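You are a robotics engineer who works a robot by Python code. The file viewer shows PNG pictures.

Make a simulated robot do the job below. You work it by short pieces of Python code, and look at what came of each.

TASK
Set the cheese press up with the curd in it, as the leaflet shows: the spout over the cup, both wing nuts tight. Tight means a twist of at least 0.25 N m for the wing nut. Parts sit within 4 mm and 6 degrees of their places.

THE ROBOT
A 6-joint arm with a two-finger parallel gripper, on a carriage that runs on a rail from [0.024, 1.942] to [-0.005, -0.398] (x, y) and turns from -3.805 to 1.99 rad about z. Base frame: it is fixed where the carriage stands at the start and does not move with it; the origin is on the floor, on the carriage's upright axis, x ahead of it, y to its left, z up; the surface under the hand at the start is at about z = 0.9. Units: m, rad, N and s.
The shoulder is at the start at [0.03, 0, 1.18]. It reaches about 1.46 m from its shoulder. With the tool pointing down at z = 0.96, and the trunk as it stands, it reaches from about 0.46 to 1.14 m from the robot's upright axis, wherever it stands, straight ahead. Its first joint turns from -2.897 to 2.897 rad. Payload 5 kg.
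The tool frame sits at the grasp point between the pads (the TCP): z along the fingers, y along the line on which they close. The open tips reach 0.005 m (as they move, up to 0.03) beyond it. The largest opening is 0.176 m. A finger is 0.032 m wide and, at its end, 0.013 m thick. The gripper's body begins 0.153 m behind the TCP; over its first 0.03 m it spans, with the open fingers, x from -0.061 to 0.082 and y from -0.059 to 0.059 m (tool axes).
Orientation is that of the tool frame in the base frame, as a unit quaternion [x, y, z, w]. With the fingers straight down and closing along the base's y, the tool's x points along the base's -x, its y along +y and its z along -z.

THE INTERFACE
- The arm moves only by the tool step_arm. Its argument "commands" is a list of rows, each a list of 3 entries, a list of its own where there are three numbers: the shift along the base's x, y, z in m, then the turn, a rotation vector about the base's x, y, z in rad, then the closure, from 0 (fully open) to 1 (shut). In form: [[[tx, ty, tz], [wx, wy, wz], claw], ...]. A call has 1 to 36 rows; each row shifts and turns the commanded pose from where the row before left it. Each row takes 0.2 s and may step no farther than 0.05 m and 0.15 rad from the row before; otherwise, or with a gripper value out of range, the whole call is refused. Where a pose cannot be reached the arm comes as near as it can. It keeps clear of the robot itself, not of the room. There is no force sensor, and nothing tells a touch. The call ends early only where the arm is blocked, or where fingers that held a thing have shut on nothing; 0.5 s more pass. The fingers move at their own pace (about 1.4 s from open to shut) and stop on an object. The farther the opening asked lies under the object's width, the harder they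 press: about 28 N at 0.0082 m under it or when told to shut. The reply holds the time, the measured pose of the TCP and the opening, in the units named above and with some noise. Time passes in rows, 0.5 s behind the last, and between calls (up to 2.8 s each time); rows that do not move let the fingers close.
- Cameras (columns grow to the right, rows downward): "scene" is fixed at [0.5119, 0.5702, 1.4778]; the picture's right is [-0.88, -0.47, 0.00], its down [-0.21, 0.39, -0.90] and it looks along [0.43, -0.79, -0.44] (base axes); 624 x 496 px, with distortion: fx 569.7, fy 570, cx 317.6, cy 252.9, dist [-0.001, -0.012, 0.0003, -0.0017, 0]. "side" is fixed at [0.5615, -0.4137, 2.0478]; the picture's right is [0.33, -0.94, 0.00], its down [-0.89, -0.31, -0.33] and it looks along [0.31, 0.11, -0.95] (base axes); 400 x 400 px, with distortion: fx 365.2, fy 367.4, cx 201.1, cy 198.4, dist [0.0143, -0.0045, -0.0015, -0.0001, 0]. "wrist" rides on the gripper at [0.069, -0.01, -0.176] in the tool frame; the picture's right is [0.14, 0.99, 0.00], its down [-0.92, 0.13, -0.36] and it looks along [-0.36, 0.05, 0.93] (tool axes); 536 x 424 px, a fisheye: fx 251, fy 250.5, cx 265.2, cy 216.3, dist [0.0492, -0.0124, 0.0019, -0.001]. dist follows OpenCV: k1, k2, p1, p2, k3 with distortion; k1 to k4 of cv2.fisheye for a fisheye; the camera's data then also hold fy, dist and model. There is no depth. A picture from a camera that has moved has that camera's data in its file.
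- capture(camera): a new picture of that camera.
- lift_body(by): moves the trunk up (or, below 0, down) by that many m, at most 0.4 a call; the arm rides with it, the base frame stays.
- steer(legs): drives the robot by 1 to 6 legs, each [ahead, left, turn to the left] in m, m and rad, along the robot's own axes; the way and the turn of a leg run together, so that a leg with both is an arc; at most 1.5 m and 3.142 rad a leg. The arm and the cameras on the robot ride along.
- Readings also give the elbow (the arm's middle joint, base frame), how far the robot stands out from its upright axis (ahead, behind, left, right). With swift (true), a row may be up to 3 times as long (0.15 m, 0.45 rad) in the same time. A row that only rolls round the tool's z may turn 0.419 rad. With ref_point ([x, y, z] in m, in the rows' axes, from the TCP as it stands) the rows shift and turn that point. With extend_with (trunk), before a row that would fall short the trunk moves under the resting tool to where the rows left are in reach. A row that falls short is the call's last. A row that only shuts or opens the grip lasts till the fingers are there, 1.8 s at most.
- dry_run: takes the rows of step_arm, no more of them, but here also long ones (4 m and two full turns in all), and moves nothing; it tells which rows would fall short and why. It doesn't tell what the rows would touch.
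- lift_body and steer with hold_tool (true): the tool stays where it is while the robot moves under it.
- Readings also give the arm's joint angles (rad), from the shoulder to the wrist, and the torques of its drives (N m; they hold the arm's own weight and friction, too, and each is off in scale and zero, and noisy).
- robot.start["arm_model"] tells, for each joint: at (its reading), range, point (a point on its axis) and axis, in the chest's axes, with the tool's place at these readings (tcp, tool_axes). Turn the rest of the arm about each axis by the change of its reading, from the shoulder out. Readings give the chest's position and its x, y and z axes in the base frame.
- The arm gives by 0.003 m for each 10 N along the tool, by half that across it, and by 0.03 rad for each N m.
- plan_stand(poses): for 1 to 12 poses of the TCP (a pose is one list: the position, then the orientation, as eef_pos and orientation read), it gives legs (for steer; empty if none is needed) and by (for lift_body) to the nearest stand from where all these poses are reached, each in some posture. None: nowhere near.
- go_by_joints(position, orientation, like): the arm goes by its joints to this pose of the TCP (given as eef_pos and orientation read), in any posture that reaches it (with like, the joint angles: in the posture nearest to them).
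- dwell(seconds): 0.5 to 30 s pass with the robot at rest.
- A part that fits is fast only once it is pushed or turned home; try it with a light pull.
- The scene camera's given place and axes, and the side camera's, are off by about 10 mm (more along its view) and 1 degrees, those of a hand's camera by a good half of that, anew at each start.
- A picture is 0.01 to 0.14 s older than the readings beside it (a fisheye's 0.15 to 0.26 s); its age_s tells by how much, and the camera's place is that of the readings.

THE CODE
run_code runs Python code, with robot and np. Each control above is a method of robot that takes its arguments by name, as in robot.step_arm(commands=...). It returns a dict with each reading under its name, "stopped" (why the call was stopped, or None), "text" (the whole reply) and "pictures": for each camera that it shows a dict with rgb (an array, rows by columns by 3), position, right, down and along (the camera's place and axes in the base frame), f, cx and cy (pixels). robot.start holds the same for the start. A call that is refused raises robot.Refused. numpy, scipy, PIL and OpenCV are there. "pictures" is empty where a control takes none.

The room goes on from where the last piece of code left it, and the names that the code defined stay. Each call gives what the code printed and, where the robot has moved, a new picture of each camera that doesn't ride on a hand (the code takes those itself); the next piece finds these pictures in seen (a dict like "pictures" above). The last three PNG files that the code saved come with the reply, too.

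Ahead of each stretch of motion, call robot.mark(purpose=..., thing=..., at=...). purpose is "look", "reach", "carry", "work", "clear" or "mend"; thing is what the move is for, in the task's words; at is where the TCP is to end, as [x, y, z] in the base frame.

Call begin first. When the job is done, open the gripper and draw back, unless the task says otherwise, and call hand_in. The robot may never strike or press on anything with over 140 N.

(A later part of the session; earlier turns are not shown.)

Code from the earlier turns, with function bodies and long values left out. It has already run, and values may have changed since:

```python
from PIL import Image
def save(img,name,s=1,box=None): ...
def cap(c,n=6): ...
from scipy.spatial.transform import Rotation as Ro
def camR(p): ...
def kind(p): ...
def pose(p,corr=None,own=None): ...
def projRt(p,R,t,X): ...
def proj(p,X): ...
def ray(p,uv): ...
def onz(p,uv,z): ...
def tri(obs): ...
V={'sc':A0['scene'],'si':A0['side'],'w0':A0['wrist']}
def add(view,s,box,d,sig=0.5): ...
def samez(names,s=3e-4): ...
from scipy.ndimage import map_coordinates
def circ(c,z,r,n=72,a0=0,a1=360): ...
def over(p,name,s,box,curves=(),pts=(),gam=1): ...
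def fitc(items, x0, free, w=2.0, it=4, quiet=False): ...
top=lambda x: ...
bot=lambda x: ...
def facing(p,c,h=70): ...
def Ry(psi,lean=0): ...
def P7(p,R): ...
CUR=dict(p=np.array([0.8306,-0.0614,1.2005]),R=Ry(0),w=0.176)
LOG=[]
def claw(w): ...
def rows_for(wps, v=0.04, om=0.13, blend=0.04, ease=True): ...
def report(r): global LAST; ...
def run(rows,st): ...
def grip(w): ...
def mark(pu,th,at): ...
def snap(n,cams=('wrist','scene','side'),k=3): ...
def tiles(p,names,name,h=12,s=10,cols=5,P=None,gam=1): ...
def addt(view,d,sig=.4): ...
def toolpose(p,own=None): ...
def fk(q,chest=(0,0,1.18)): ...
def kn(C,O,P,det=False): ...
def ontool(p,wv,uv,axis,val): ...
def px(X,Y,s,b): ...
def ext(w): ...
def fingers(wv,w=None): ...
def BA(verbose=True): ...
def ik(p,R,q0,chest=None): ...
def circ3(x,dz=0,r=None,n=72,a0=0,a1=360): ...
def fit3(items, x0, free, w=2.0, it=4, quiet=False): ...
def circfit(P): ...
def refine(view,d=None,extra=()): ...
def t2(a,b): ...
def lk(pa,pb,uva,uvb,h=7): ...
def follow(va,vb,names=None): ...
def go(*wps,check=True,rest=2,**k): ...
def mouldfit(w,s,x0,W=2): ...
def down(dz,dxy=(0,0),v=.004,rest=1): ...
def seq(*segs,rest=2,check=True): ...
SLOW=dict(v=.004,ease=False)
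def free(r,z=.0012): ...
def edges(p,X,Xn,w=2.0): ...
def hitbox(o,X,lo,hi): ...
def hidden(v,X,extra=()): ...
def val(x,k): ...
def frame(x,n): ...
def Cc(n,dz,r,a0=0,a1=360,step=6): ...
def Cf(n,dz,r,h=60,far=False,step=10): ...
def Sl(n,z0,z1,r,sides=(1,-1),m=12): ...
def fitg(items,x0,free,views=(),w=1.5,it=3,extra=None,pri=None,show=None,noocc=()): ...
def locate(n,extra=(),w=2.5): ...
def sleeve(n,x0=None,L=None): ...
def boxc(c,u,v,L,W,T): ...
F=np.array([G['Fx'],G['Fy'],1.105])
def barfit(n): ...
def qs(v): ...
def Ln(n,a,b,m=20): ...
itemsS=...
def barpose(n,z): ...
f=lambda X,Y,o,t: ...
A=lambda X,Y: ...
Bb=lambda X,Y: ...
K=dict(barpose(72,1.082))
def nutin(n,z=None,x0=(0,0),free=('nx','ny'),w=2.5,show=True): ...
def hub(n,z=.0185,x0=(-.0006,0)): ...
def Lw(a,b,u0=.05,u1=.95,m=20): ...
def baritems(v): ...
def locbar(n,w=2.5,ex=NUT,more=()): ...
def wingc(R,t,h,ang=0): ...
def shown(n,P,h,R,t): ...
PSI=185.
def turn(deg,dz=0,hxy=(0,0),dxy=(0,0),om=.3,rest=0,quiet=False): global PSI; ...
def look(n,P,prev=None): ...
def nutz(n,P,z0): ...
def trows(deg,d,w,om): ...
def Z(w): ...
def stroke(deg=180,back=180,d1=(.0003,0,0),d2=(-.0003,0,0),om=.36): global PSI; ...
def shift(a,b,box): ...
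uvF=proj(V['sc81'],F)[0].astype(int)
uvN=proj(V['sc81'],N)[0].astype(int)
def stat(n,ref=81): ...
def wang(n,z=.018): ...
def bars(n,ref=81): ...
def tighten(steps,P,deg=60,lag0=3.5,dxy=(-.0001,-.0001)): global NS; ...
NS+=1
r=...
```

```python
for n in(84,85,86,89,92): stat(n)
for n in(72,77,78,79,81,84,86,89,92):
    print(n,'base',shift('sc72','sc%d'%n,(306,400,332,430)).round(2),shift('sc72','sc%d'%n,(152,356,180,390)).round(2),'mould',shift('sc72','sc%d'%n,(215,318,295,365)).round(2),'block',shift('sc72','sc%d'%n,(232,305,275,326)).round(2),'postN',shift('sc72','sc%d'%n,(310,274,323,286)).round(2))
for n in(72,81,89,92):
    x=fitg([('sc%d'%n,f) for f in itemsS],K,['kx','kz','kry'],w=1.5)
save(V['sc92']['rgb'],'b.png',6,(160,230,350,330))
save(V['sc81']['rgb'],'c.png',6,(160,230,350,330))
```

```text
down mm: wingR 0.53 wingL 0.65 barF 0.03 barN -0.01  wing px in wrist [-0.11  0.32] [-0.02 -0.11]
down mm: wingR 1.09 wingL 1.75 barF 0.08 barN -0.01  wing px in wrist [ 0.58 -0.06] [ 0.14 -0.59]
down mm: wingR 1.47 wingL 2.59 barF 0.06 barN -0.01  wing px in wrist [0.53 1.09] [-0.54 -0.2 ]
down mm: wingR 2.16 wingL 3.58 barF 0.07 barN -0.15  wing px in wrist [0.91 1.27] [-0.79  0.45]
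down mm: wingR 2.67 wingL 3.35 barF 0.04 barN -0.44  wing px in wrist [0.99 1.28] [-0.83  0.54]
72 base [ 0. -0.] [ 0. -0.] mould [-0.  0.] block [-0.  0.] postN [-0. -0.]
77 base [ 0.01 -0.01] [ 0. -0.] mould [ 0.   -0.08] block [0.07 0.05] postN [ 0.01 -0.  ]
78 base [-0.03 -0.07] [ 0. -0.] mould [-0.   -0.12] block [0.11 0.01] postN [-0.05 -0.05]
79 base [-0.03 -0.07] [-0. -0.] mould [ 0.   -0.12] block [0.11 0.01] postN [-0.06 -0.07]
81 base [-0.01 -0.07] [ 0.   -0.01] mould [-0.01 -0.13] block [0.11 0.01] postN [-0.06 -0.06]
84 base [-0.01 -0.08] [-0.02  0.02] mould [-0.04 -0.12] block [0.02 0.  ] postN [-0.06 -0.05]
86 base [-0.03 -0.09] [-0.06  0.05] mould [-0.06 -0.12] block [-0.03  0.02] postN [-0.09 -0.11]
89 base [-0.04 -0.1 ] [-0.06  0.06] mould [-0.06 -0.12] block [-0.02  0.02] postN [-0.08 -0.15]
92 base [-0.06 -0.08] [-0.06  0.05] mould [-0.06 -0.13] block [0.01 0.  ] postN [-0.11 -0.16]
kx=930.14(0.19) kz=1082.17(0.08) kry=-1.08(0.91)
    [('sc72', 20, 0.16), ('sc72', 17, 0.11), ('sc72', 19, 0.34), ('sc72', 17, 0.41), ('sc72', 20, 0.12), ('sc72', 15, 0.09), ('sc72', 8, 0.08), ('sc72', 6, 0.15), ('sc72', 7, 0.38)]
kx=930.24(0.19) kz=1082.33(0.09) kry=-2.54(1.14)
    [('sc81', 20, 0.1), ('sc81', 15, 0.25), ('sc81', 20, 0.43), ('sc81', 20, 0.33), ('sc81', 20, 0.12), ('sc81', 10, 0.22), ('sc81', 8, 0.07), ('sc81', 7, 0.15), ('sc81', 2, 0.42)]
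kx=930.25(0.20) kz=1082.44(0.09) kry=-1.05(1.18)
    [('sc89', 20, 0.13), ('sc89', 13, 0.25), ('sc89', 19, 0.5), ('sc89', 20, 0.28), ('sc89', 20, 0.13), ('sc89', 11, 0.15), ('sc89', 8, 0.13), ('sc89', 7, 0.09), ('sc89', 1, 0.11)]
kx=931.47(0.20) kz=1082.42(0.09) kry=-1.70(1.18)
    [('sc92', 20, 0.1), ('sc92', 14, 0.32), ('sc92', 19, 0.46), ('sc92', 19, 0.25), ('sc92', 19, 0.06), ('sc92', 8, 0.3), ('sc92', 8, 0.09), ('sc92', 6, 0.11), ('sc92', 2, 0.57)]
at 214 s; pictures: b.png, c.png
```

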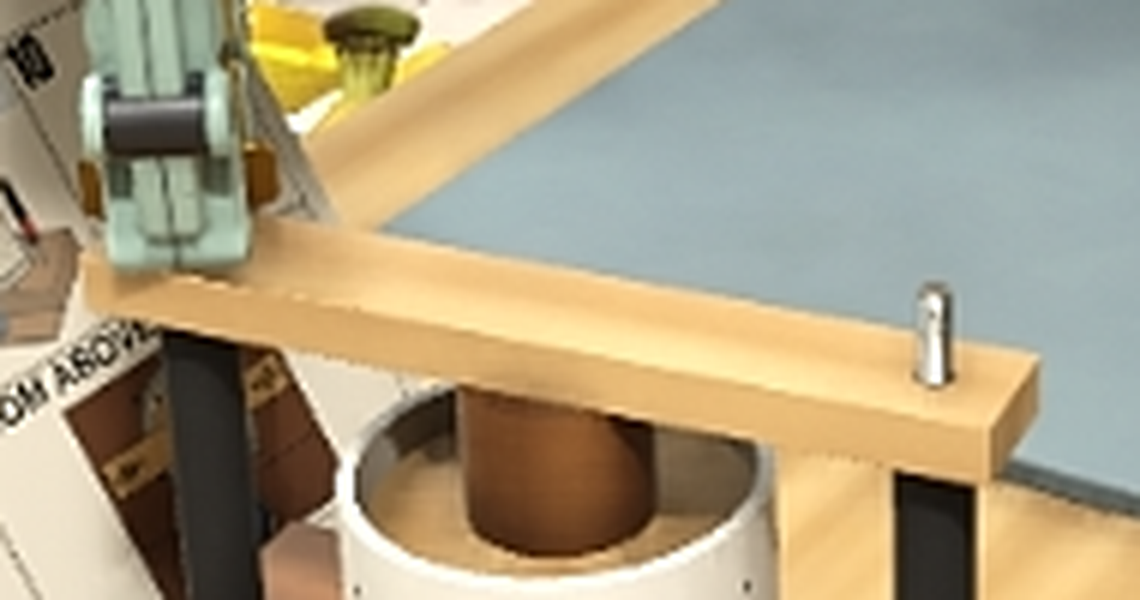

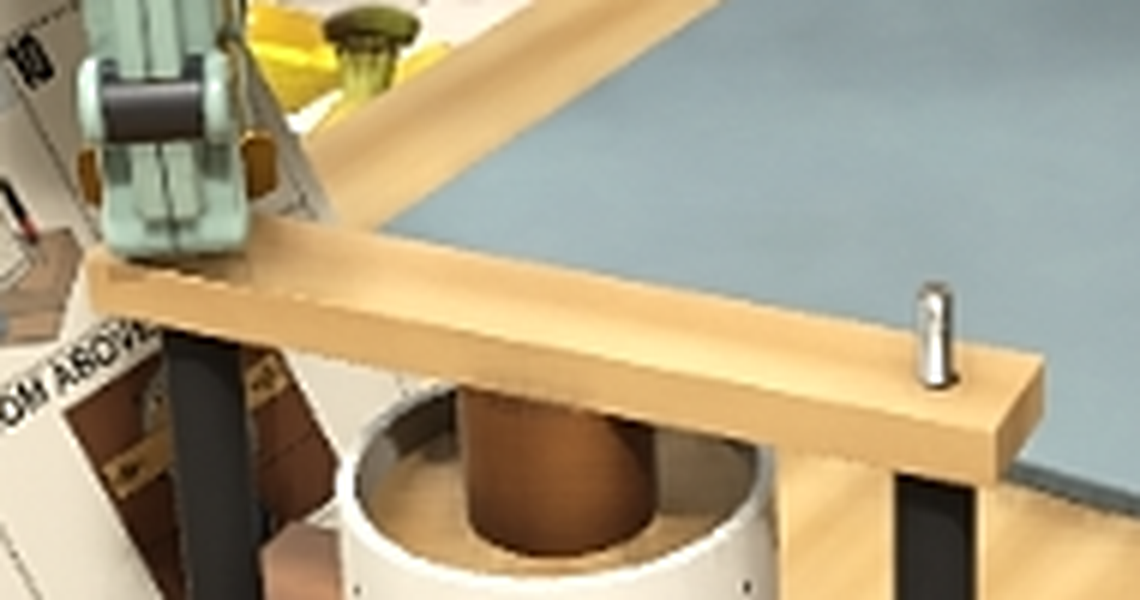

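```python
mark('reach','wing nut',CUR['p']+[0,0,.0022])
rows=Z(.024)+[[[0,0,.0022],[0,0,0],claw(.062)]]+Z(.062)+trows(-95,(0,0,0),.062,.42)
r=robot.step_arm(commands=rows,swift=True); PSI+=95; CUR.update(p=CUR['p']+[0,0,.0022],R=Ry(PSI),w=.062); report(r)
snap(NS,k=6); n=NS; NS+=1
print(nutz(n,F,1.096),hub(n,.020))
y=dict(K,nx=F[0],ny=F[1],nz=1.096)
uv=uvF; ims=[over(V['sc%d'%m],None,16,(uv[0]-20,uv[1]-16,uv[0]+22,uv[1]+34),[Cf('n',-.014,.009,80)(y,pose(V['sc82'])[1])[0],Cc('n',0,.009,step=20)(y,None)[0]],[F],gam=.7) for m in(82,n)]
Image.fromarray(np.hstack(ims)).save('b.png')
u,v=uvF; print(shift('sc82','sc%d'%n,(u-16,v-3,u+16,v+9))*1.63)
```

```text
t 216.7 pos [1.0296, -0.0064, 1.1154] err mm [ 0.1 -0.2 -1.6] mrad [-3. -1.  6.] w 0.0615 stop None 
   q [-0.365, 1.171, 0.0, 0.756, -0.002, 1.213, 1.227] tau [0.82, -74.31, 1.84, -30.12, -0.2, -0.52, 0.47]
nz=1095.79(0.24)
    [('sc93', 9, 0.05)]
nz=1096.67(0.20)
    [('sc93', 13, 0.09)]
nx=1030.93(0.15) ny=-6.49(0.17)
    [('w93', 16, 0.16)]
(np.float64(1.0957924131849475), np.float64(1.0966733566409794)) [-0.0002  0.0004  0.02  ]
[0.2417 2.9143]
at 217 s; pictures: scene, side, b.png
```

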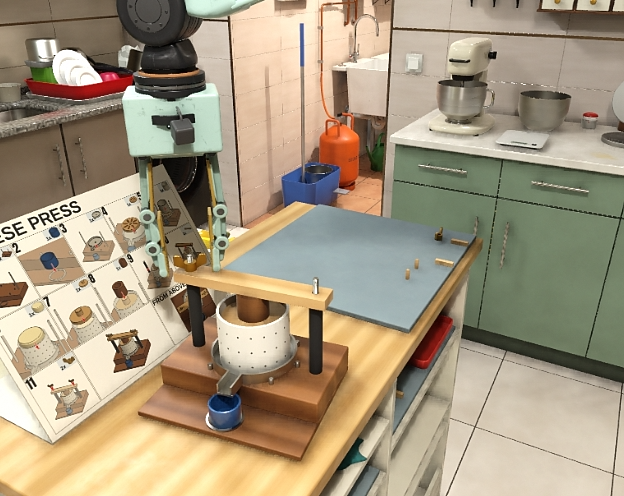

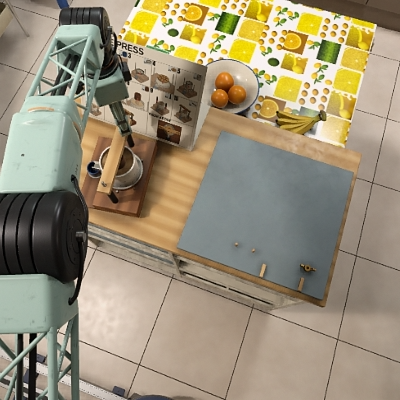

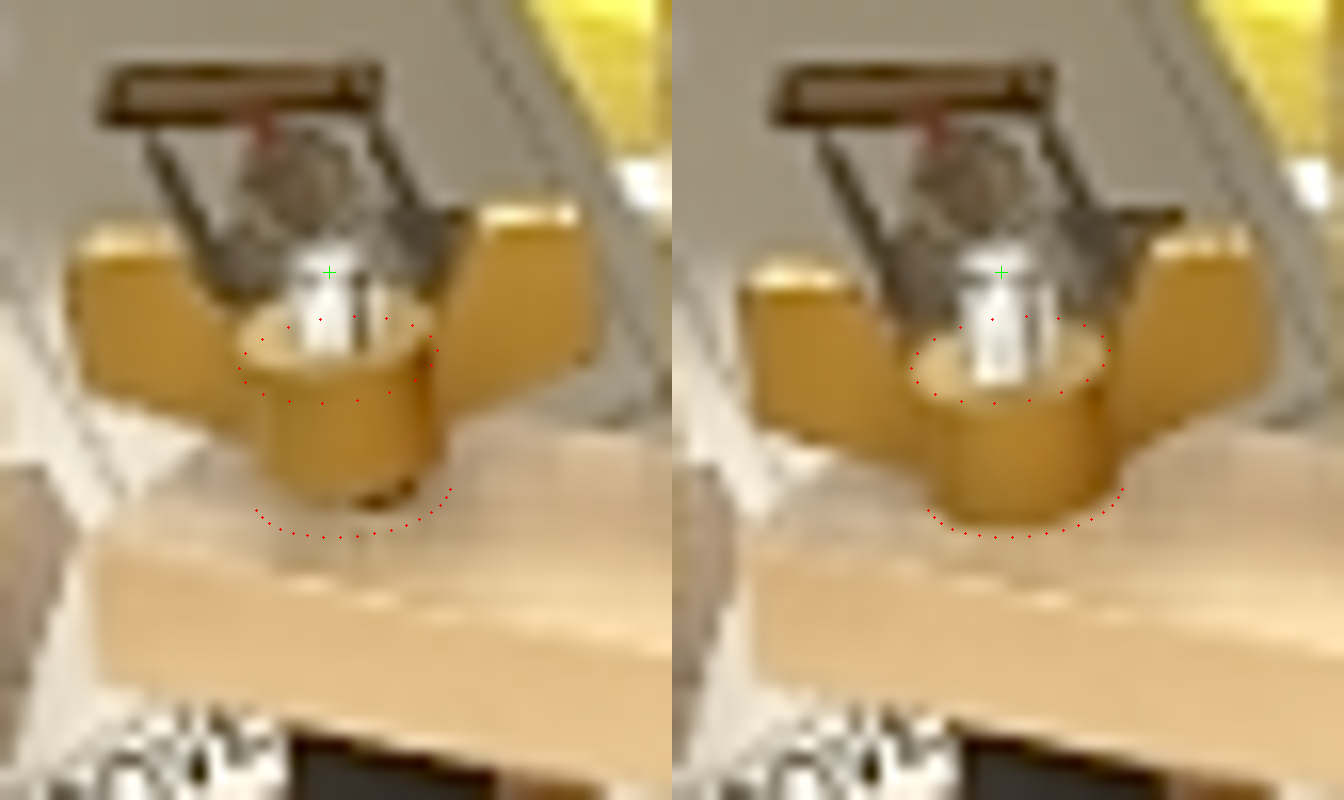

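```python
mark('work','wing nut',CUR['p'])
rows=trows(-85,(0,0,0),.062,.42)+Z(.062)+Z(.006)+trows(60,(-.0001,0,-.0002),.006,.27)
r=robot.step_arm(commands=rows,swift=True); PSI+=85-60; CUR.update(p=CUR['p']+[-.0001,0,-.0002],R=Ry(PSI),w=.006); report(r); print(PSI)
snap(NS); bars(NS); NS+=1; look(NS-1,F)
if wang(NS-1)[0]<=7 and r['joint torques'][6]<.75: r=tighten(2,F,lag0=5,dxy=(-.0001,0))
```

```text
t 220.0 pos [1.0289, -0.008, 1.1132] err mm [-0.5 -1.8 -3.6] mrad [ 3. -3.  1.] w 0.018 stop None 
   q [-0.363, 1.169, 0.0, 0.764, 0.002, 1.204, 0.796] tau [-0.57, -75.59, 5.01, -30.95, 0.0, -0.53, 0.54]
-25.0
   barF 0.05 barN -0.52 lag (np.float64(5.0), np.float64(0.22516439005150954))
t 221.1 pos [1.0286, -0.0082, 1.113] err mm [-0.7 -2.  -3.6] mrad [-4.  4. -1.] w 0.018 stop None 
   q [-0.365, 1.175, 0.0, 0.752, -0.003, 1.216, 1.843] tau [-0.39, -75.85, 1.78, -34.3, 0.09, -2.42, 0.61]
   barF -0.10 barN -0.50 lag (np.float64(6.0), np.float64(0.16278506467076254))
t 222.4 pos [1.0296, -0.0068, 1.1119] err mm [ 0.4 -0.6 -4.5] mrad [-3.  3.  0.] w 0.018 stop None 
   q [-0.365, 1.175, 0.0, 0.752, -0.003, 1.216, 2.892] tau [-2.32, -74.21, 2.68, -36.25, 0.13, -1.72, 0.49]
   barF 0.06 barN -0.52 lag (np.float64(4.0), np.float64(0.21455999762514588))
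at 222 s; pictures: scene, side, a.png
```

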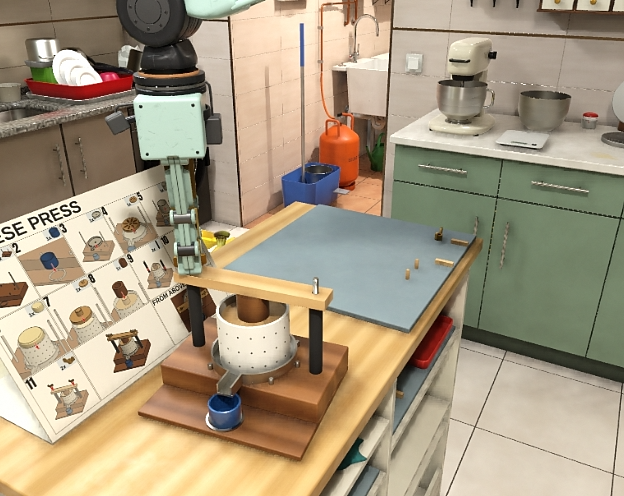

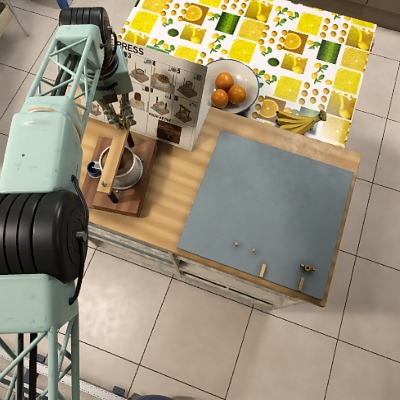

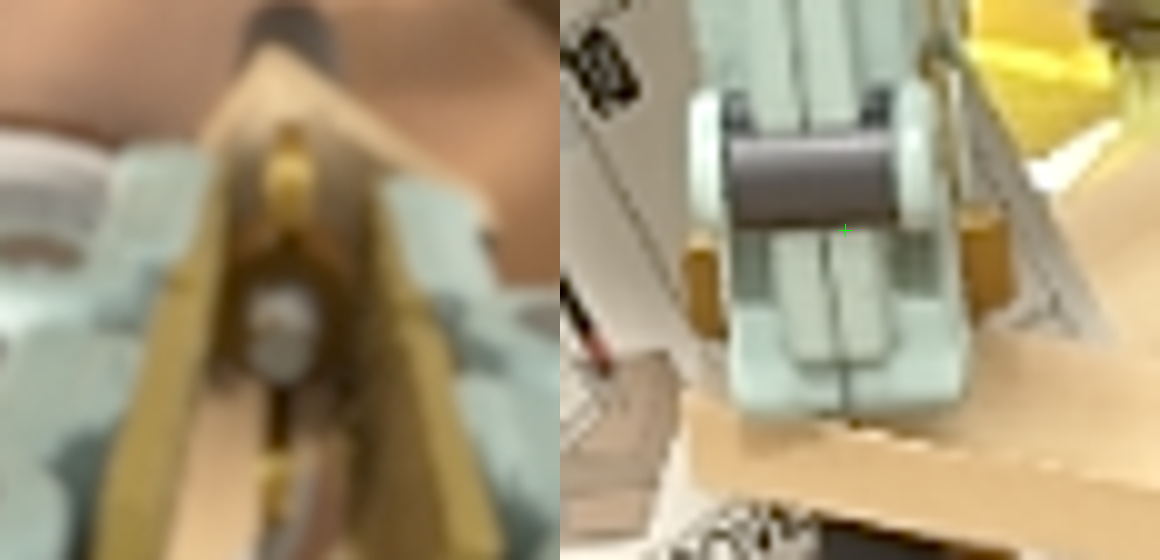

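```python
u,v=uvF
for a,b in[(81,84),(81,85),(81,86),(81,89),(81,92),(81,96),(82,93),(80,87),(80,90),(80,94)]:
    A_,B_='sc%d'%a,'sc%d'%b
    print(a,b,'cmd dz %.1f'%((V[A_]['cmd']['p'][2]-V[B_]['cmd']['p'][2])*1e3),'finger',(shift(A_,B_,(u-14,v-40,u+6,v-2) if a==81 else (u-45,v-50,u-15,v-10) if a==82 else (u-22,v-45,u-8,v-2))*1.6).round(2),'body',(shift(A_,B_,(130,95,200,150))*1.4).round(2))
stat(92);stat(96)
for c,r_ in LOG[-16:]: print(c['p'].round(4),r_['eef_pos'],r_['chest position'],r_['elbow'],r_['trunk travel left (down, up)'])
print(LAST['text'])
```

```text
81 84 cmd dz -0.1 finger [0.69 1.39] body [1.14 1.47]
81 85 cmd dz 0.5 finger [1.25 2.91] body [1.31 3.5 ]
81 86 cmd dz 1.2 finger [0.48 3.61] body [-0.45  4.07]
81 89 cmd dz 1.8 finger [0.91 4.91] body [0.49 5.55]
81 92 cmd dz 1.7 finger [0.45 4.44] body [0.25 4.75]
81 96 cmd dz 0.1 finger [0.83 4.03] body [0.5  4.68]
82 93 cmd dz 0.3 finger [0.17 3.27] body [-0.28  3.81]
80 87 cmd dz 2.1 finger [0.37 4.46] body [0.83 4.89]
80 90 cmd dz 2.0 finger [0.36 4.46] body [0.06 4.62]
80 94 cmd dz 0.4 finger [0.43 3.46] body [1.17 3.75]
down mm: wingR 2.67 wingL 3.35 barF 0.04 barN -0.44  wing px in wrist [0.99 1.28] [-0.83  0.54]
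down mm: wingR 3.21 wingL 4.61 barF 0.06 barN -0.53  wing px in wrist [1.38 1.05] [-0.93 -0.43]
[ 1.0296 -0.0058  1.1173] [1.029, -0.0076, 1.1158] [-0.004, -0.3852, 1.3587] [0.602, -0.1686, 1.5734] [-0.325, 0.025]
[ 1.0296 -0.0058  1.1173] [1.0288, -0.0075, 1.1156] [-0.0042, -0.3852, 1.3587] [0.6039, -0.1704, 1.5708] [-0.325, 0.025]
[ 1.0296 -0.0058  1.1173] [1.0291, -0.0077, 1.1155] [-0.004, -0.3852, 1.3587] [0.6039, -0.1704, 1.5708] [-0.325, 0.025]
[ 1.0298 -0.0059  1.1166] [1.0288, -0.0076, 1.1157] [-0.0044, -0.3854, 1.3587] [0.5989, -0.1688, 1.5701] [-0.325, 0.025]
[ 1.0298 -0.0059  1.116 ] [1.0286, -0.0063, 1.1152] [-0.0042, -0.3854, 1.3587] [0.6023, -0.1672, 1.5709] [-0.325, 0.025]
[ 1.0298 -0.0059  1.1154] [1.0282, -0.0064, 1.1142] [-0.004, -0.3852, 1.3586] [0.602, -0.1646, 1.566] [-0.325, 0.025]
[ 1.03   -0.0059  1.1151] [1.0299, -0.0062, 1.1134] [-0.0039, -0.3853, 1.3587] [0.6025, -0.1688, 1.5713] [-0.325, 0.025]
[ 1.0299 -0.006   1.1149] [1.0294, -0.0064, 1.1131] [-0.0042, -0.3854, 1.3587] [0.6045, -0.1659, 1.5663] [-0.325, 0.025]
[ 1.0298 -0.0061  1.1147] [1.0298, -0.0068, 1.1131] [-0.0043, -0.3853, 1.3587] [0.6001, -0.1691, 1.5676] [-0.325, 0.025]
[ 1.0297 -0.0062  1.1152] [1.0285, -0.0064, 1.1132] [-0.0042, -0.3853, 1.3587] [0.6032, -0.1704, 1.567] [-0.325, 0.025]
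[ 1.0296 -0.0062  1.115 ] [1.0283, -0.0066, 1.113] [-0.0044, -0.3854, 1.3587] [0.6038, -0.1692, 1.5653] [-0.325, 0.025]
[ 1.0295 -0.0062  1.1148] [1.0282, -0.0065, 1.1128] [-0.0043, -0.3853, 1.3587] [0.6007, -0.1666, 1.5636] [-0.325, 0.025]
[ 1.0295 -0.0062  1.117 ] [1.0296, -0.0064, 1.1154] [-0.0042, -0.3852, 1.3587] [0.6025, -0.1669, 1.5702] [-0.325, 0.025]
[ 1.0294 -0.0062  1.1168] [1.0289, -0.008, 1.1132] [-0.0041, -0.3852, 1.3587] [0.5998, -0.1694, 1.571] [-0.325, 0.025]
[ 1.0293 -0.0062  1.1166] [1.0286, -0.0082, 1.113] [-0.0043, -0.3853, 1.3587] [0.6048, -0.168, 1.5664] [-0.325, 0.025]
[ 1.0292 -0.0062  1.1164] [1.0296, -0.0068, 1.1119] [-0.0044, -0.3853, 1.3587] [0.6011, -0.1648, 1.5675] [-0.325, 0.025]
clock: 222.4
eef_pos: [1.0296, -0.0068, 1.1119]
orientation: [0.954, 0.301, -0.002, 0.001]
grip_width: 0.018
joint angles: [-0.365, 1.175, 0.0, 0.752, -0.003, 1.216, 2.892]
joint torques: [-2.32, -74.21, 2.68, -36.25, 0.13, -1.72, 0.49]
elbow: [0.6011, -0.1648, 1.5675]
joints allow a turn about the tool's z of: [0.0, -5.76]
trunk travel left (down, up): [-0.325, 0.025]
robot x, y, heading: [-0.0042, -0.388, -0.003]
stands out: [1.104, 0.247, 2.558, 0.247]
chest position: [-0.0044, -0.3853, 1.3587]
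chest axes: [[1.0, -0.0046, 0.0003], [0.0046, 1.0, 0.0001], [-0.0003, -0.0001, 1.0]]
at 222 s; pictures: none, as the robot has not moved
```

```python
CUR['p']=CUR['p']+[0,0,-.003]
def regrip(deg=60,back=180,d1=(0,0,0),dxy=(0,0),om=.27):
    global PSI
    d2=np.array([dxy[0],dxy[1],-.00125*deg/360])
    rows=Z(.026)+[[list(map(float,d1)),[0,0,0],claw(.062)]]+Z(.062)+trows(-back,(0,0,0),.062,.42)+Z(.062)+Z(.006)+trows(deg,d2,.006,om)
    mark('work','wing nut',CUR['p']+d1+d2)
    r=robot.step_arm(commands=rows,swift=True); PSI+=back-deg; CUR.update(p=CUR['p']+d1+d2,R=Ry(PSI),w=.006); report(r)
    if r['stopped']: print(r['text']); raise RuntimeError('stopped')
    return r
r=regrip(60,184,(0,0,.0032)); snap(NS); bars(NS); NS+=1; look(NS-1,F)
if wang(NS-1)[0]<=4 and r['joint torques'][6]<.75: r=tighten(2,F,deg=62,lag0=1.5,dxy=(-.0001,0))
```

```text
t 227.7 pos [1.0298, -0.0077, 1.1152] err mm [ 0.6 -1.5 -1.2] mrad [ 1. -6.  0.] w 0.0168 stop None 
   q [-0.365, 1.168, 0.0, 0.761, -0.003, 1.206, 0.728] tau [-4.16, -74.6, 3.24, -34.43, 0.37, 0.28, 0.53]
   barF 0.11 barN -0.52 lag (np.float64(32.5), np.float64(0.08105993379887011))
at 228 s; pictures: scene, side, a.png
```

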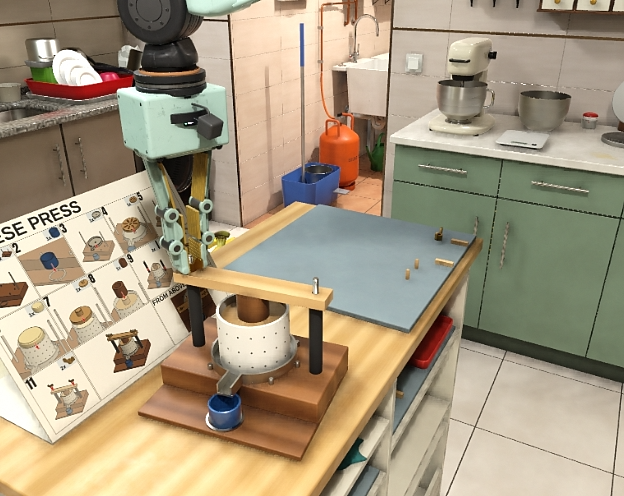

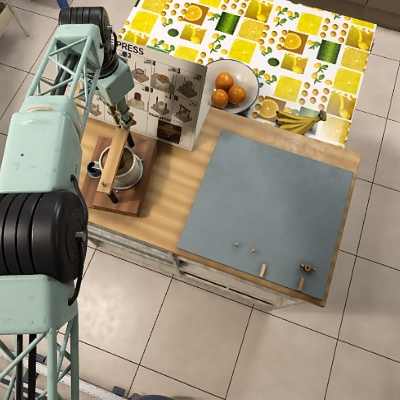

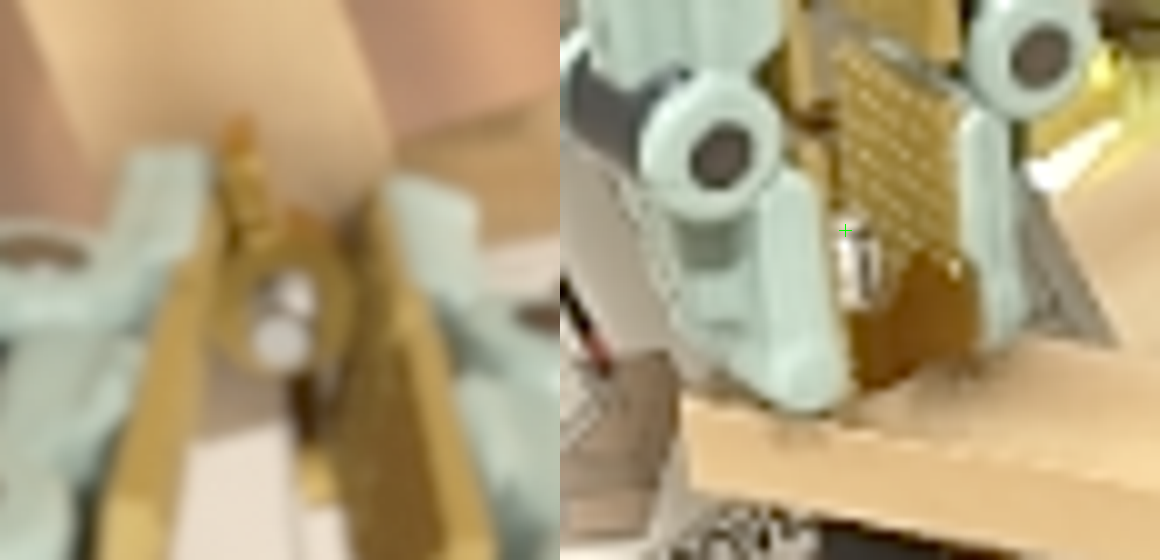

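```python
T7=np.array([r_['joint torques'][6] for c,r_ in LOG[:-1]]); print(len(T7),T7.mean(),T7.std(),T7[-22:].mean(),T7[-22:].std()); T0=T7.mean()
def basechk(n,ref=72): print('   base',shift('sc%d'%ref,'sc%d'%n,(306,400,332,430)).round(2),shift('sc%d'%ref,'sc%d'%n,(152,356,180,390)).round(2),'cup',shift('sc%d'%ref,'sc%d'%n,(204,392,244,432)).round(2))
basechk(NS-1)
def twist(deg,P,k=2):
    global NS
    mark('work','wing nut',CUR['p'])
    r=turn(deg,0,om=.05,rest=1); ts=[r['joint torques'][6]]
    for i in range(k): r=robot.dwell(seconds=.5); report(r); ts.append(r['joint torques'][6])
    print('twist ~ %.2f'%(np.mean(ts)-T0)); snap(NS); bars(NS); basechk(NS); look(NS,P,NS-1); NS+=1
twist(4,F)
```

```text
114 0.378859649122807 0.15316977607097057 0.4022727272727273 0.1337205980659204
   base [-0.09 -0.08] [-0.1   0.09] cup [-0.06  0.02]
t 228.4 pos [1.0297, -0.0077, 1.1152] err mm [ 0.5 -1.5 -1.2] mrad [-4. -7.  5.] w 0.0168 stop None 
   q [-0.367, 1.168, 0.0, 0.763, -0.005, 1.206, 0.794] tau [-3.08, -76.03, 3.51, -33.66, 0.71, -0.41, 0.33]
t 228.9 pos [1.0297, -0.0077, 1.1152] err mm [ 0.5 -1.5 -1.2] mrad [-3. -5.  3.] w 0.0168 stop None 
   q [-0.367, 1.168, 0.0, 0.763, -0.005, 1.206, 0.796] tau [-3.3, -77.09, 2.09, -33.12, 0.92, -0.2, 0.33]
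t 229.4 pos [1.0297, -0.0077, 1.1152] err mm [ 0.5 -1.5 -1.2] mrad [-3. -5.  1.] w 0.0168 stop None 
   q [-0.367, 1.168, 0.0, 0.763, -0.005, 1.206, 0.798] tau [-3.98, -75.9, 3.82, -33.99, 1.04, -0.29, 0.53]
twist ~ 0.02
   barF 0.11 barN -0.50 lag (np.float64(31.5), np.float64(0.14470270976958222))
   base [-0.04 -0.2 ] [-0.08  0.09] cup [-0.06  0.03]
at 229 s; pictures: scene, side, a.png
```

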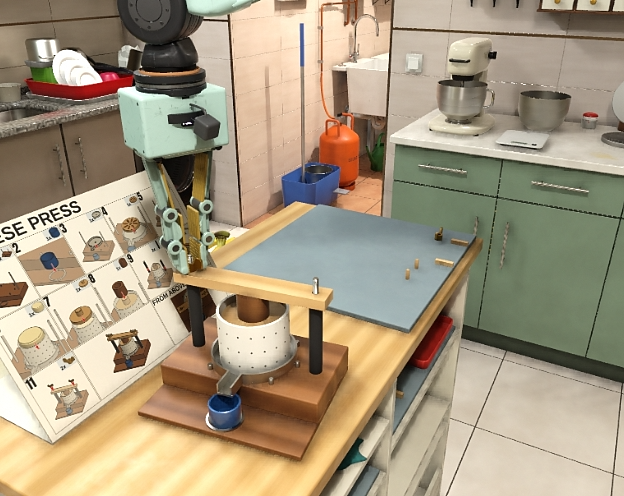

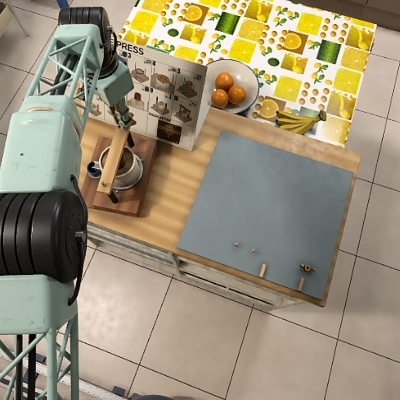

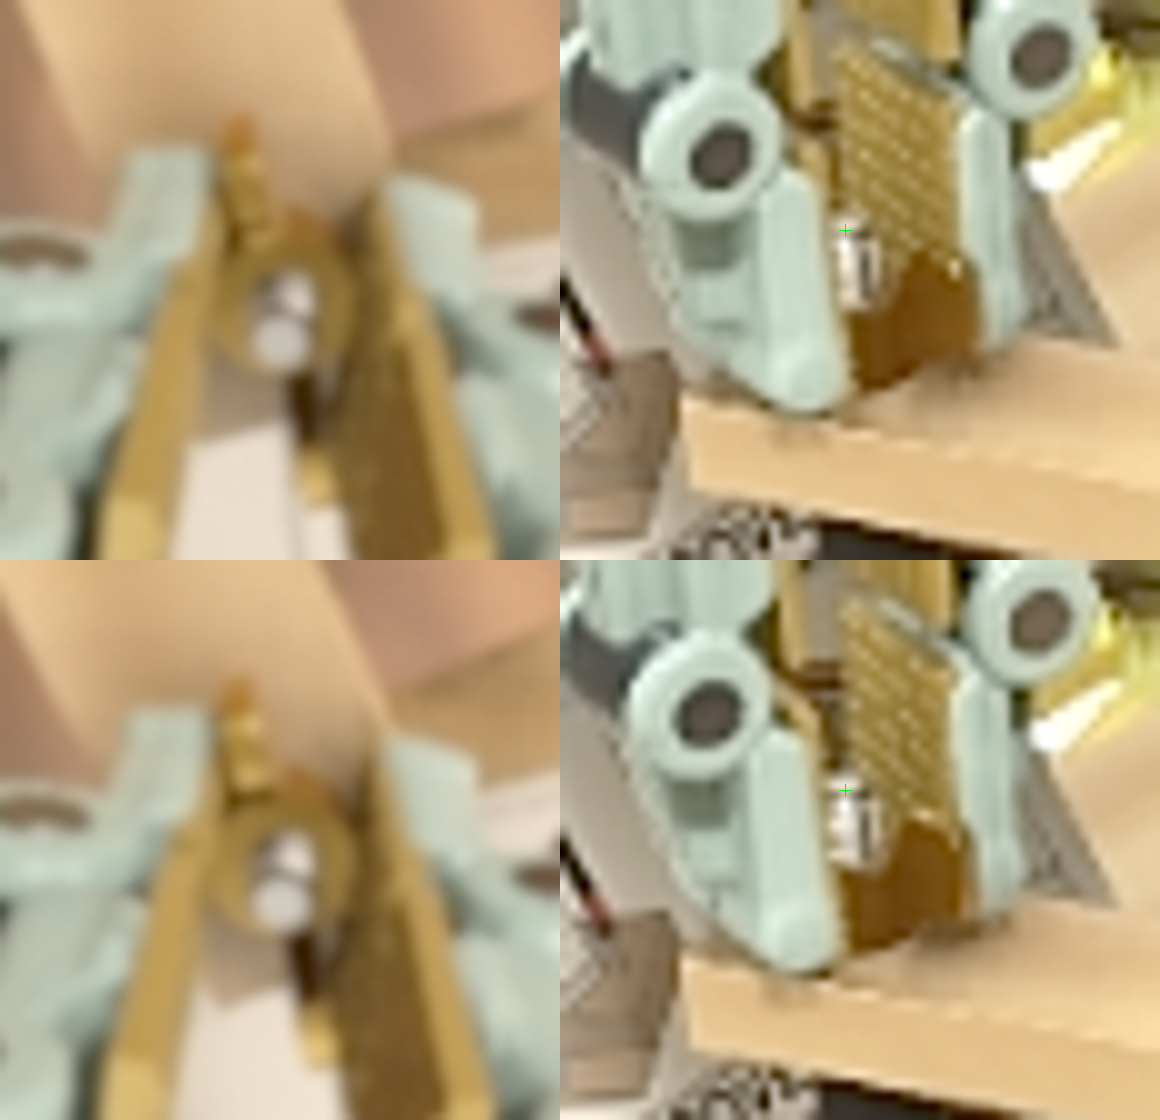

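```python
def steps(n,P,deg=20,lim=.42):
    global NS
    for i in range(n):
        mark('work','wing nut',CUR['p'])
        r=turn(deg,.00125*deg/360,om=.14,rest=0); snap(NS); bars(NS); NS+=1
        e=(Ro.from_quat(r['orientation'])*CUR['R'].inv()).as_rotvec()[2]
        if r['joint torques'][6]-T0>lim or r['grip_width']>.0183 or e>.014: break
    basechk(NS-1); look(NS-1,P,NS-2); print(PSI)
steps(3,F)
```

```text
t 230.4 pos [1.0296, -0.0078, 1.1152] err mm [ 0.4 -1.6 -1.1] mrad [-5. -2. 15.] w 0.017 stop None 
   q [-0.367, 1.171, 0.0, 0.754, -0.007, 1.216, 1.133] tau [-3.51, -77.11, 2.48, -32.81, 1.65, -0.43, 0.81]
   barF 0.18 barN -0.51 lag (np.float64(36.5), np.float64(0.1990665736597984))
   base [-0.04 -0.2 ] [-0.08  0.09] cup [-0.06  0.03]
-45.0
at 230 s; pictures: scene, side, a.png
```

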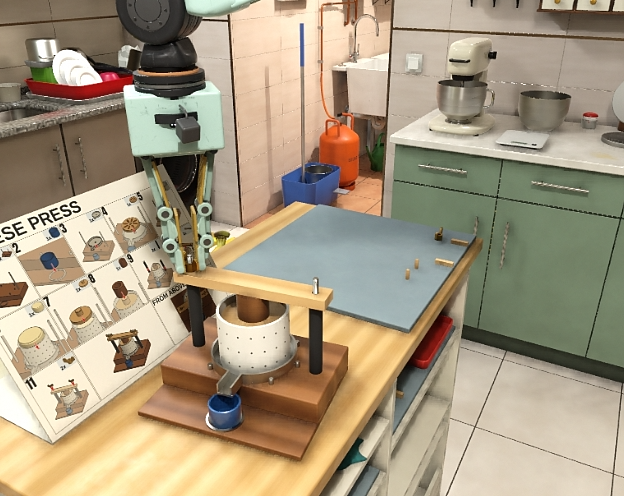

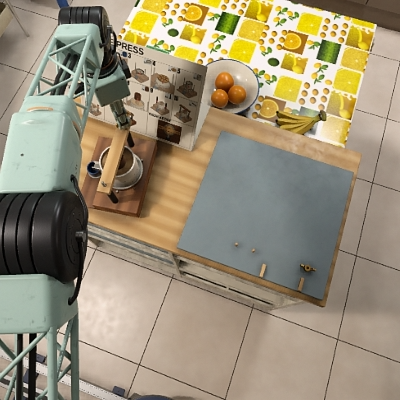

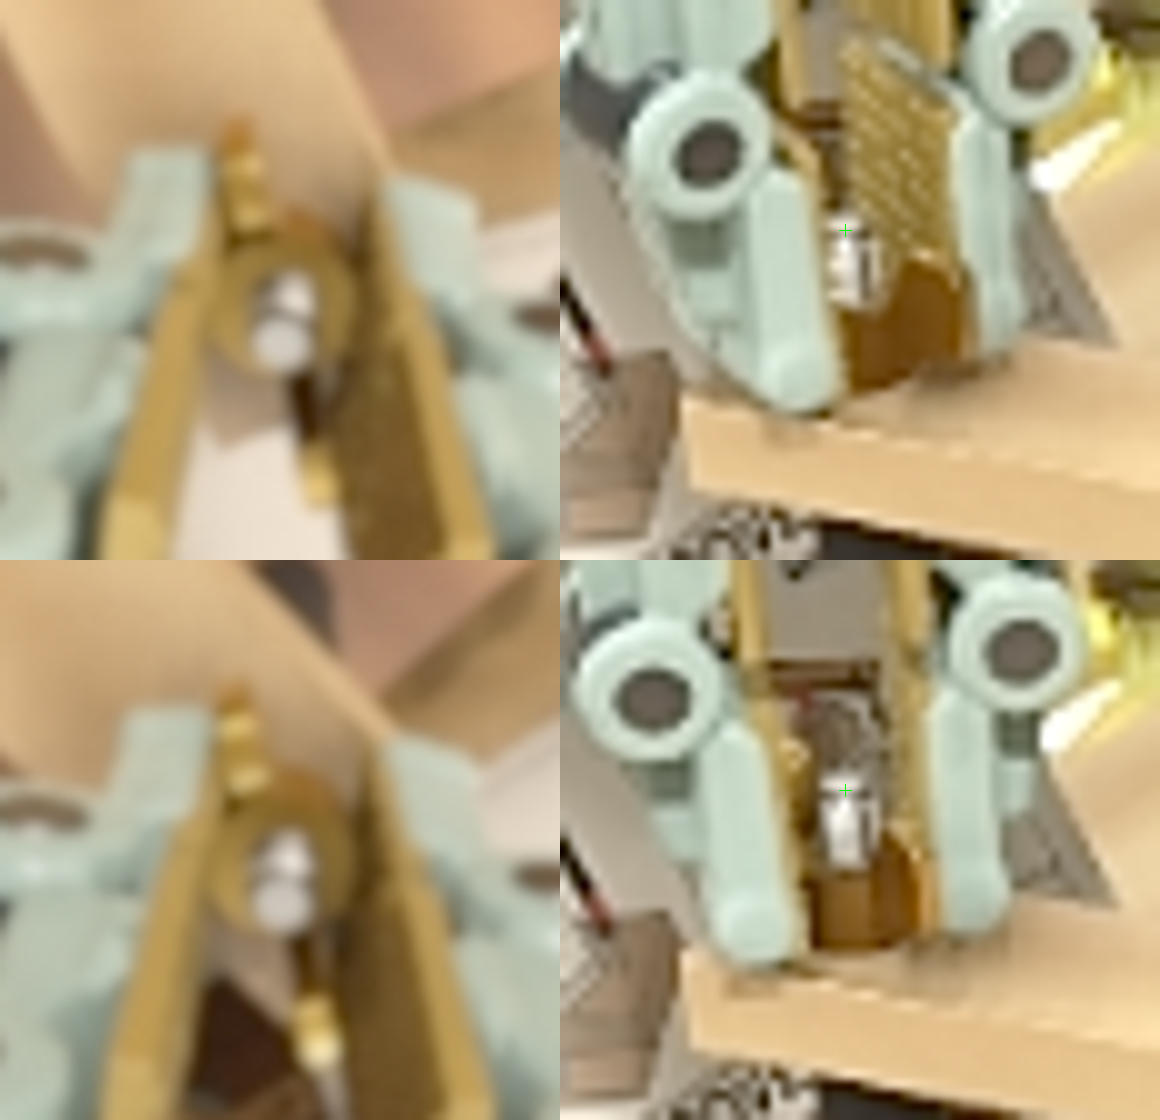

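```python
twist(8,F,k=2)
```

```text
t 231.5 pos [1.0296, -0.0078, 1.1152] err mm [ 0.4 -1.6 -1.1] mrad [-8.  2. 18.] w 0.017 stop None 
   q [-0.367, 1.173, 0.0, 0.75, -0.007, 1.22, 1.271] tau [-4.5, -76.26, 1.39, -31.6, 1.21, -0.58, 1.07]
t 232.0 pos [1.0296, -0.0078, 1.1152] err mm [ 0.4 -1.6 -1.1] mrad [-5. -2. 17.] w 0.017 stop None 
   q [-0.367, 1.173, 0.0, 0.749, -0.007, 1.222, 1.274] tau [-3.84, -77.78, 2.45, -33.32, 1.41, -1.0, 0.84]
t 232.5 pos [1.0296, -0.0078, 1.1152] err mm [ 0.4 -1.6 -1.1] mrad [-4. -0. 11.] w 0.017 stop None 
   q [-0.367, 1.173, 0.0, 0.749, -0.007, 1.222, 1.276] tau [-3.22, -73.3, 1.63, -34.21, 1.59, -0.09, 0.9]
twist ~ 0.56
   barF 0.13 barN -0.49 lag (np.float64(8.0), np.float64(0.23646177243652505))
   base [-0.04 -0.22] [-0.08  0.09] cup [-0.06  0.04]
at 232 s; pictures: scene, side, a.png
```

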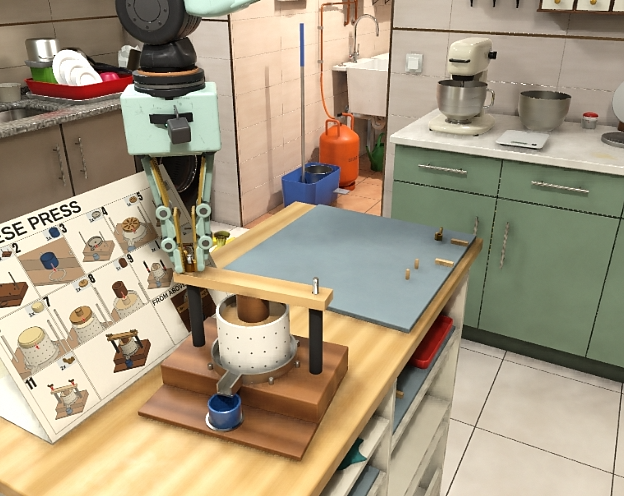

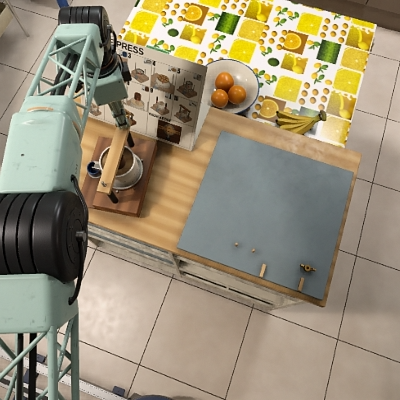

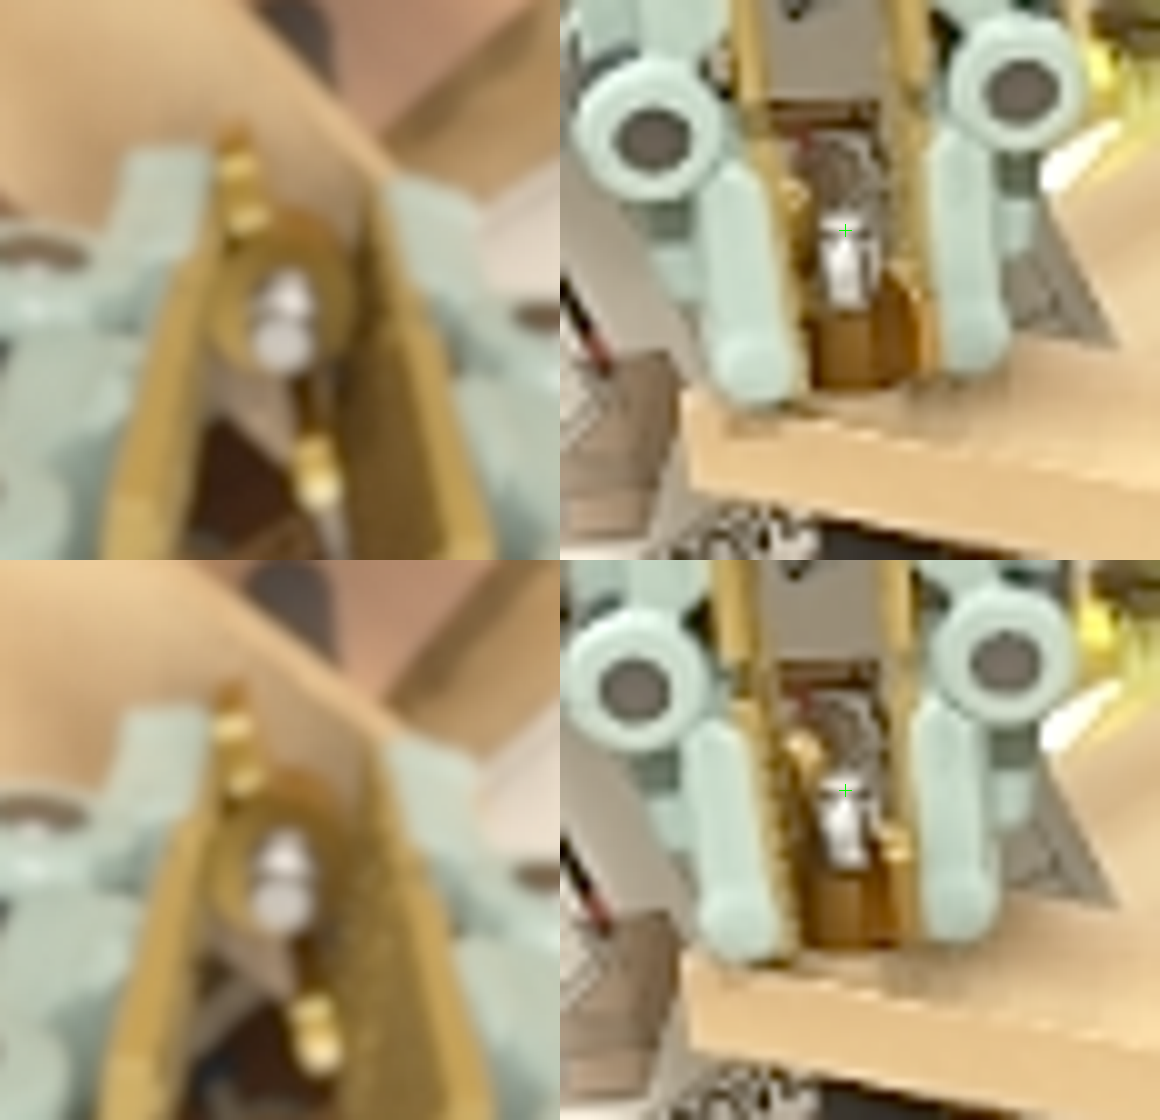

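```python
n2=np.array([.8329,-.6630,.9236])
for k in('w28','si100'):
    uv=proj(V[k],n2)[0].astype(int); hh=70 if k[0]=='w' else 28
    R=Ry(89.5).as_matrix(); C=[]
    for s in(1,-1):
        c=np.array([[.0165,s*.016,0],[-.0165,s*.016,0],[-.0165,s*.030,0],[.0165,s*.030,0],[.0165,s*.016,0]]); C.append(np.concatenate([np.linspace(c[i],c[i+1],8) for i in range(4)])@R.T+[n2[0],n2[1],.919])
    over(V[k],k+'.png',350/hh,(uv[0]-hh,uv[1]-hh,uv[0]+hh,uv[1]+hh),C,[n2])
print(robot.dry_run(commands=[[[0,0,0],[0,0,-(2.96-1.276)],claw(.006)]])['text'])
print(robot.dry_run(commands=[[[0,0,0],[0,0,(2.96+1.276)/2],claw(.006)]]*2)['text'])
```

```text
every row is in reach
every row is in reach
at 232 s; pictures: scene, side, w28.png, si100.png
```

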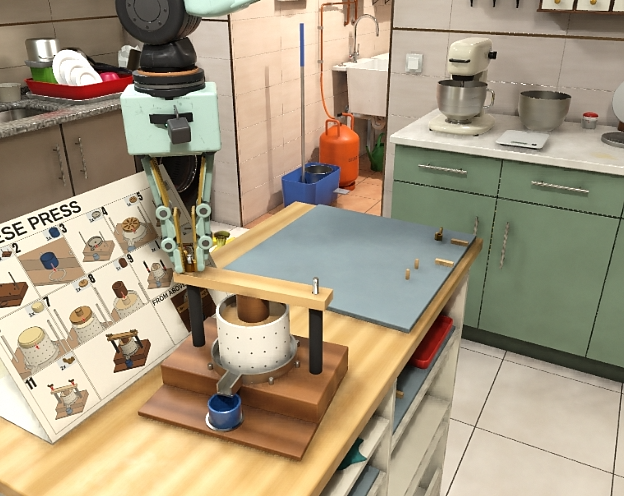

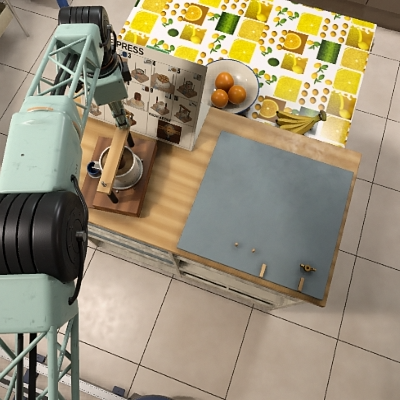

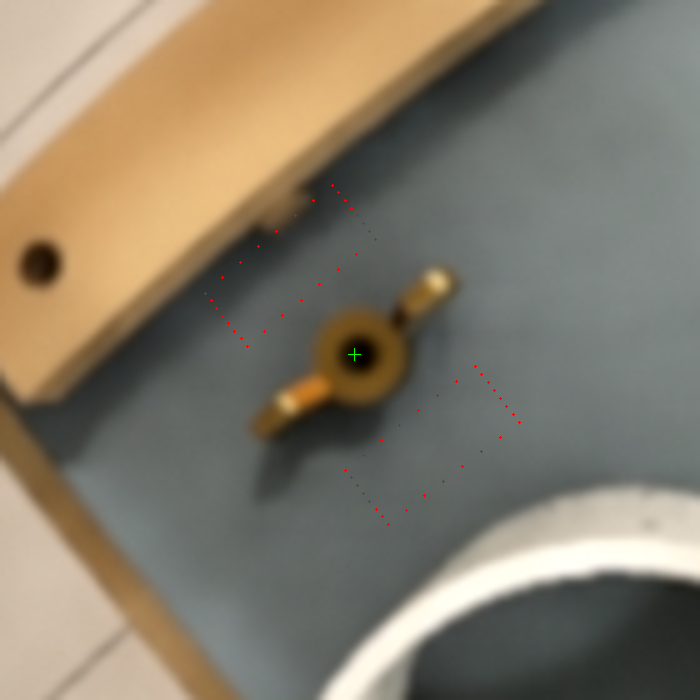

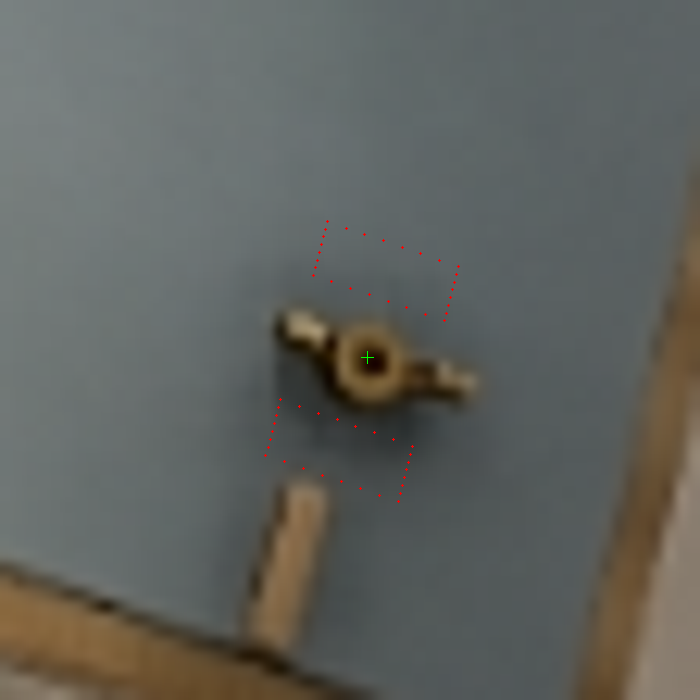

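```python
mark('clear','wing nut',CUR['p']+[0,0,.055])
grip(.04)
g=np.array([n2[0]-.0008,n2[1]+.0003,0.968])
mark('reach','wing nut',g)
r=seq(([(CUR['p']+[0,0,.06],None,None),(g+[0,0,.075],Ry(89.5),.028),(g+[0,0,.012],None,None)],dict(v=.045,om=.14)),([(g,None,None)],SLOW))
snap(NS); n=NS; NS+=1
R,t=toolpose(V['w%d'%n]); print(t); h=nutin(n,t[2]-.9236,w=3)
uv=proj(V['sc%d'%n],n2)[0].astype(int); over(V['sc%d'%n],'b.png',10,(uv[0]-35,uv[1]-35,uv[0]+35,uv[1]+25),fingers('w%d'%n),[n2],gam=.7)
save(V['sc%d'%n]['rgb'],'c.png',6,(160,230,350,330))
```

```text
t 233.2 pos [1.0291, -0.0051, 1.1154] err mm [-0.1  1.1 -0.9] mrad [2. 4. 5.] w 0.0404 stop None 
   q [-0.365, 1.175, 0.0, 0.747, 0.002, 1.223, 1.279] tau [1.65, -74.37, 2.52, -32.5, -0.05, -0.47, 0.58]
t 238.8 pos [0.8334, -0.6636, 0.9678] err mm [ 1.3 -0.9 -0.2] mrad [1. 4. 3.] w 0.0283 stop None 
   q [0.328, 0.991, 0.0, 1.593, 0.003, 0.557, -1.899] tau [-0.05, -64.1, 2.6, -20.74, -0.29, -0.72, 0.36]
[ 0.8316 -0.6625  0.9683]
nx=830.47(0.08) ny=-661.66(0.09)
    [('w101', 37, 0.03)]
nut [ 0.8305 -0.6617  0.9236] in tool [-0.75  1.18 44.73]
at 239 s; pictures: scene, side, a.png, b.png, c.png
```

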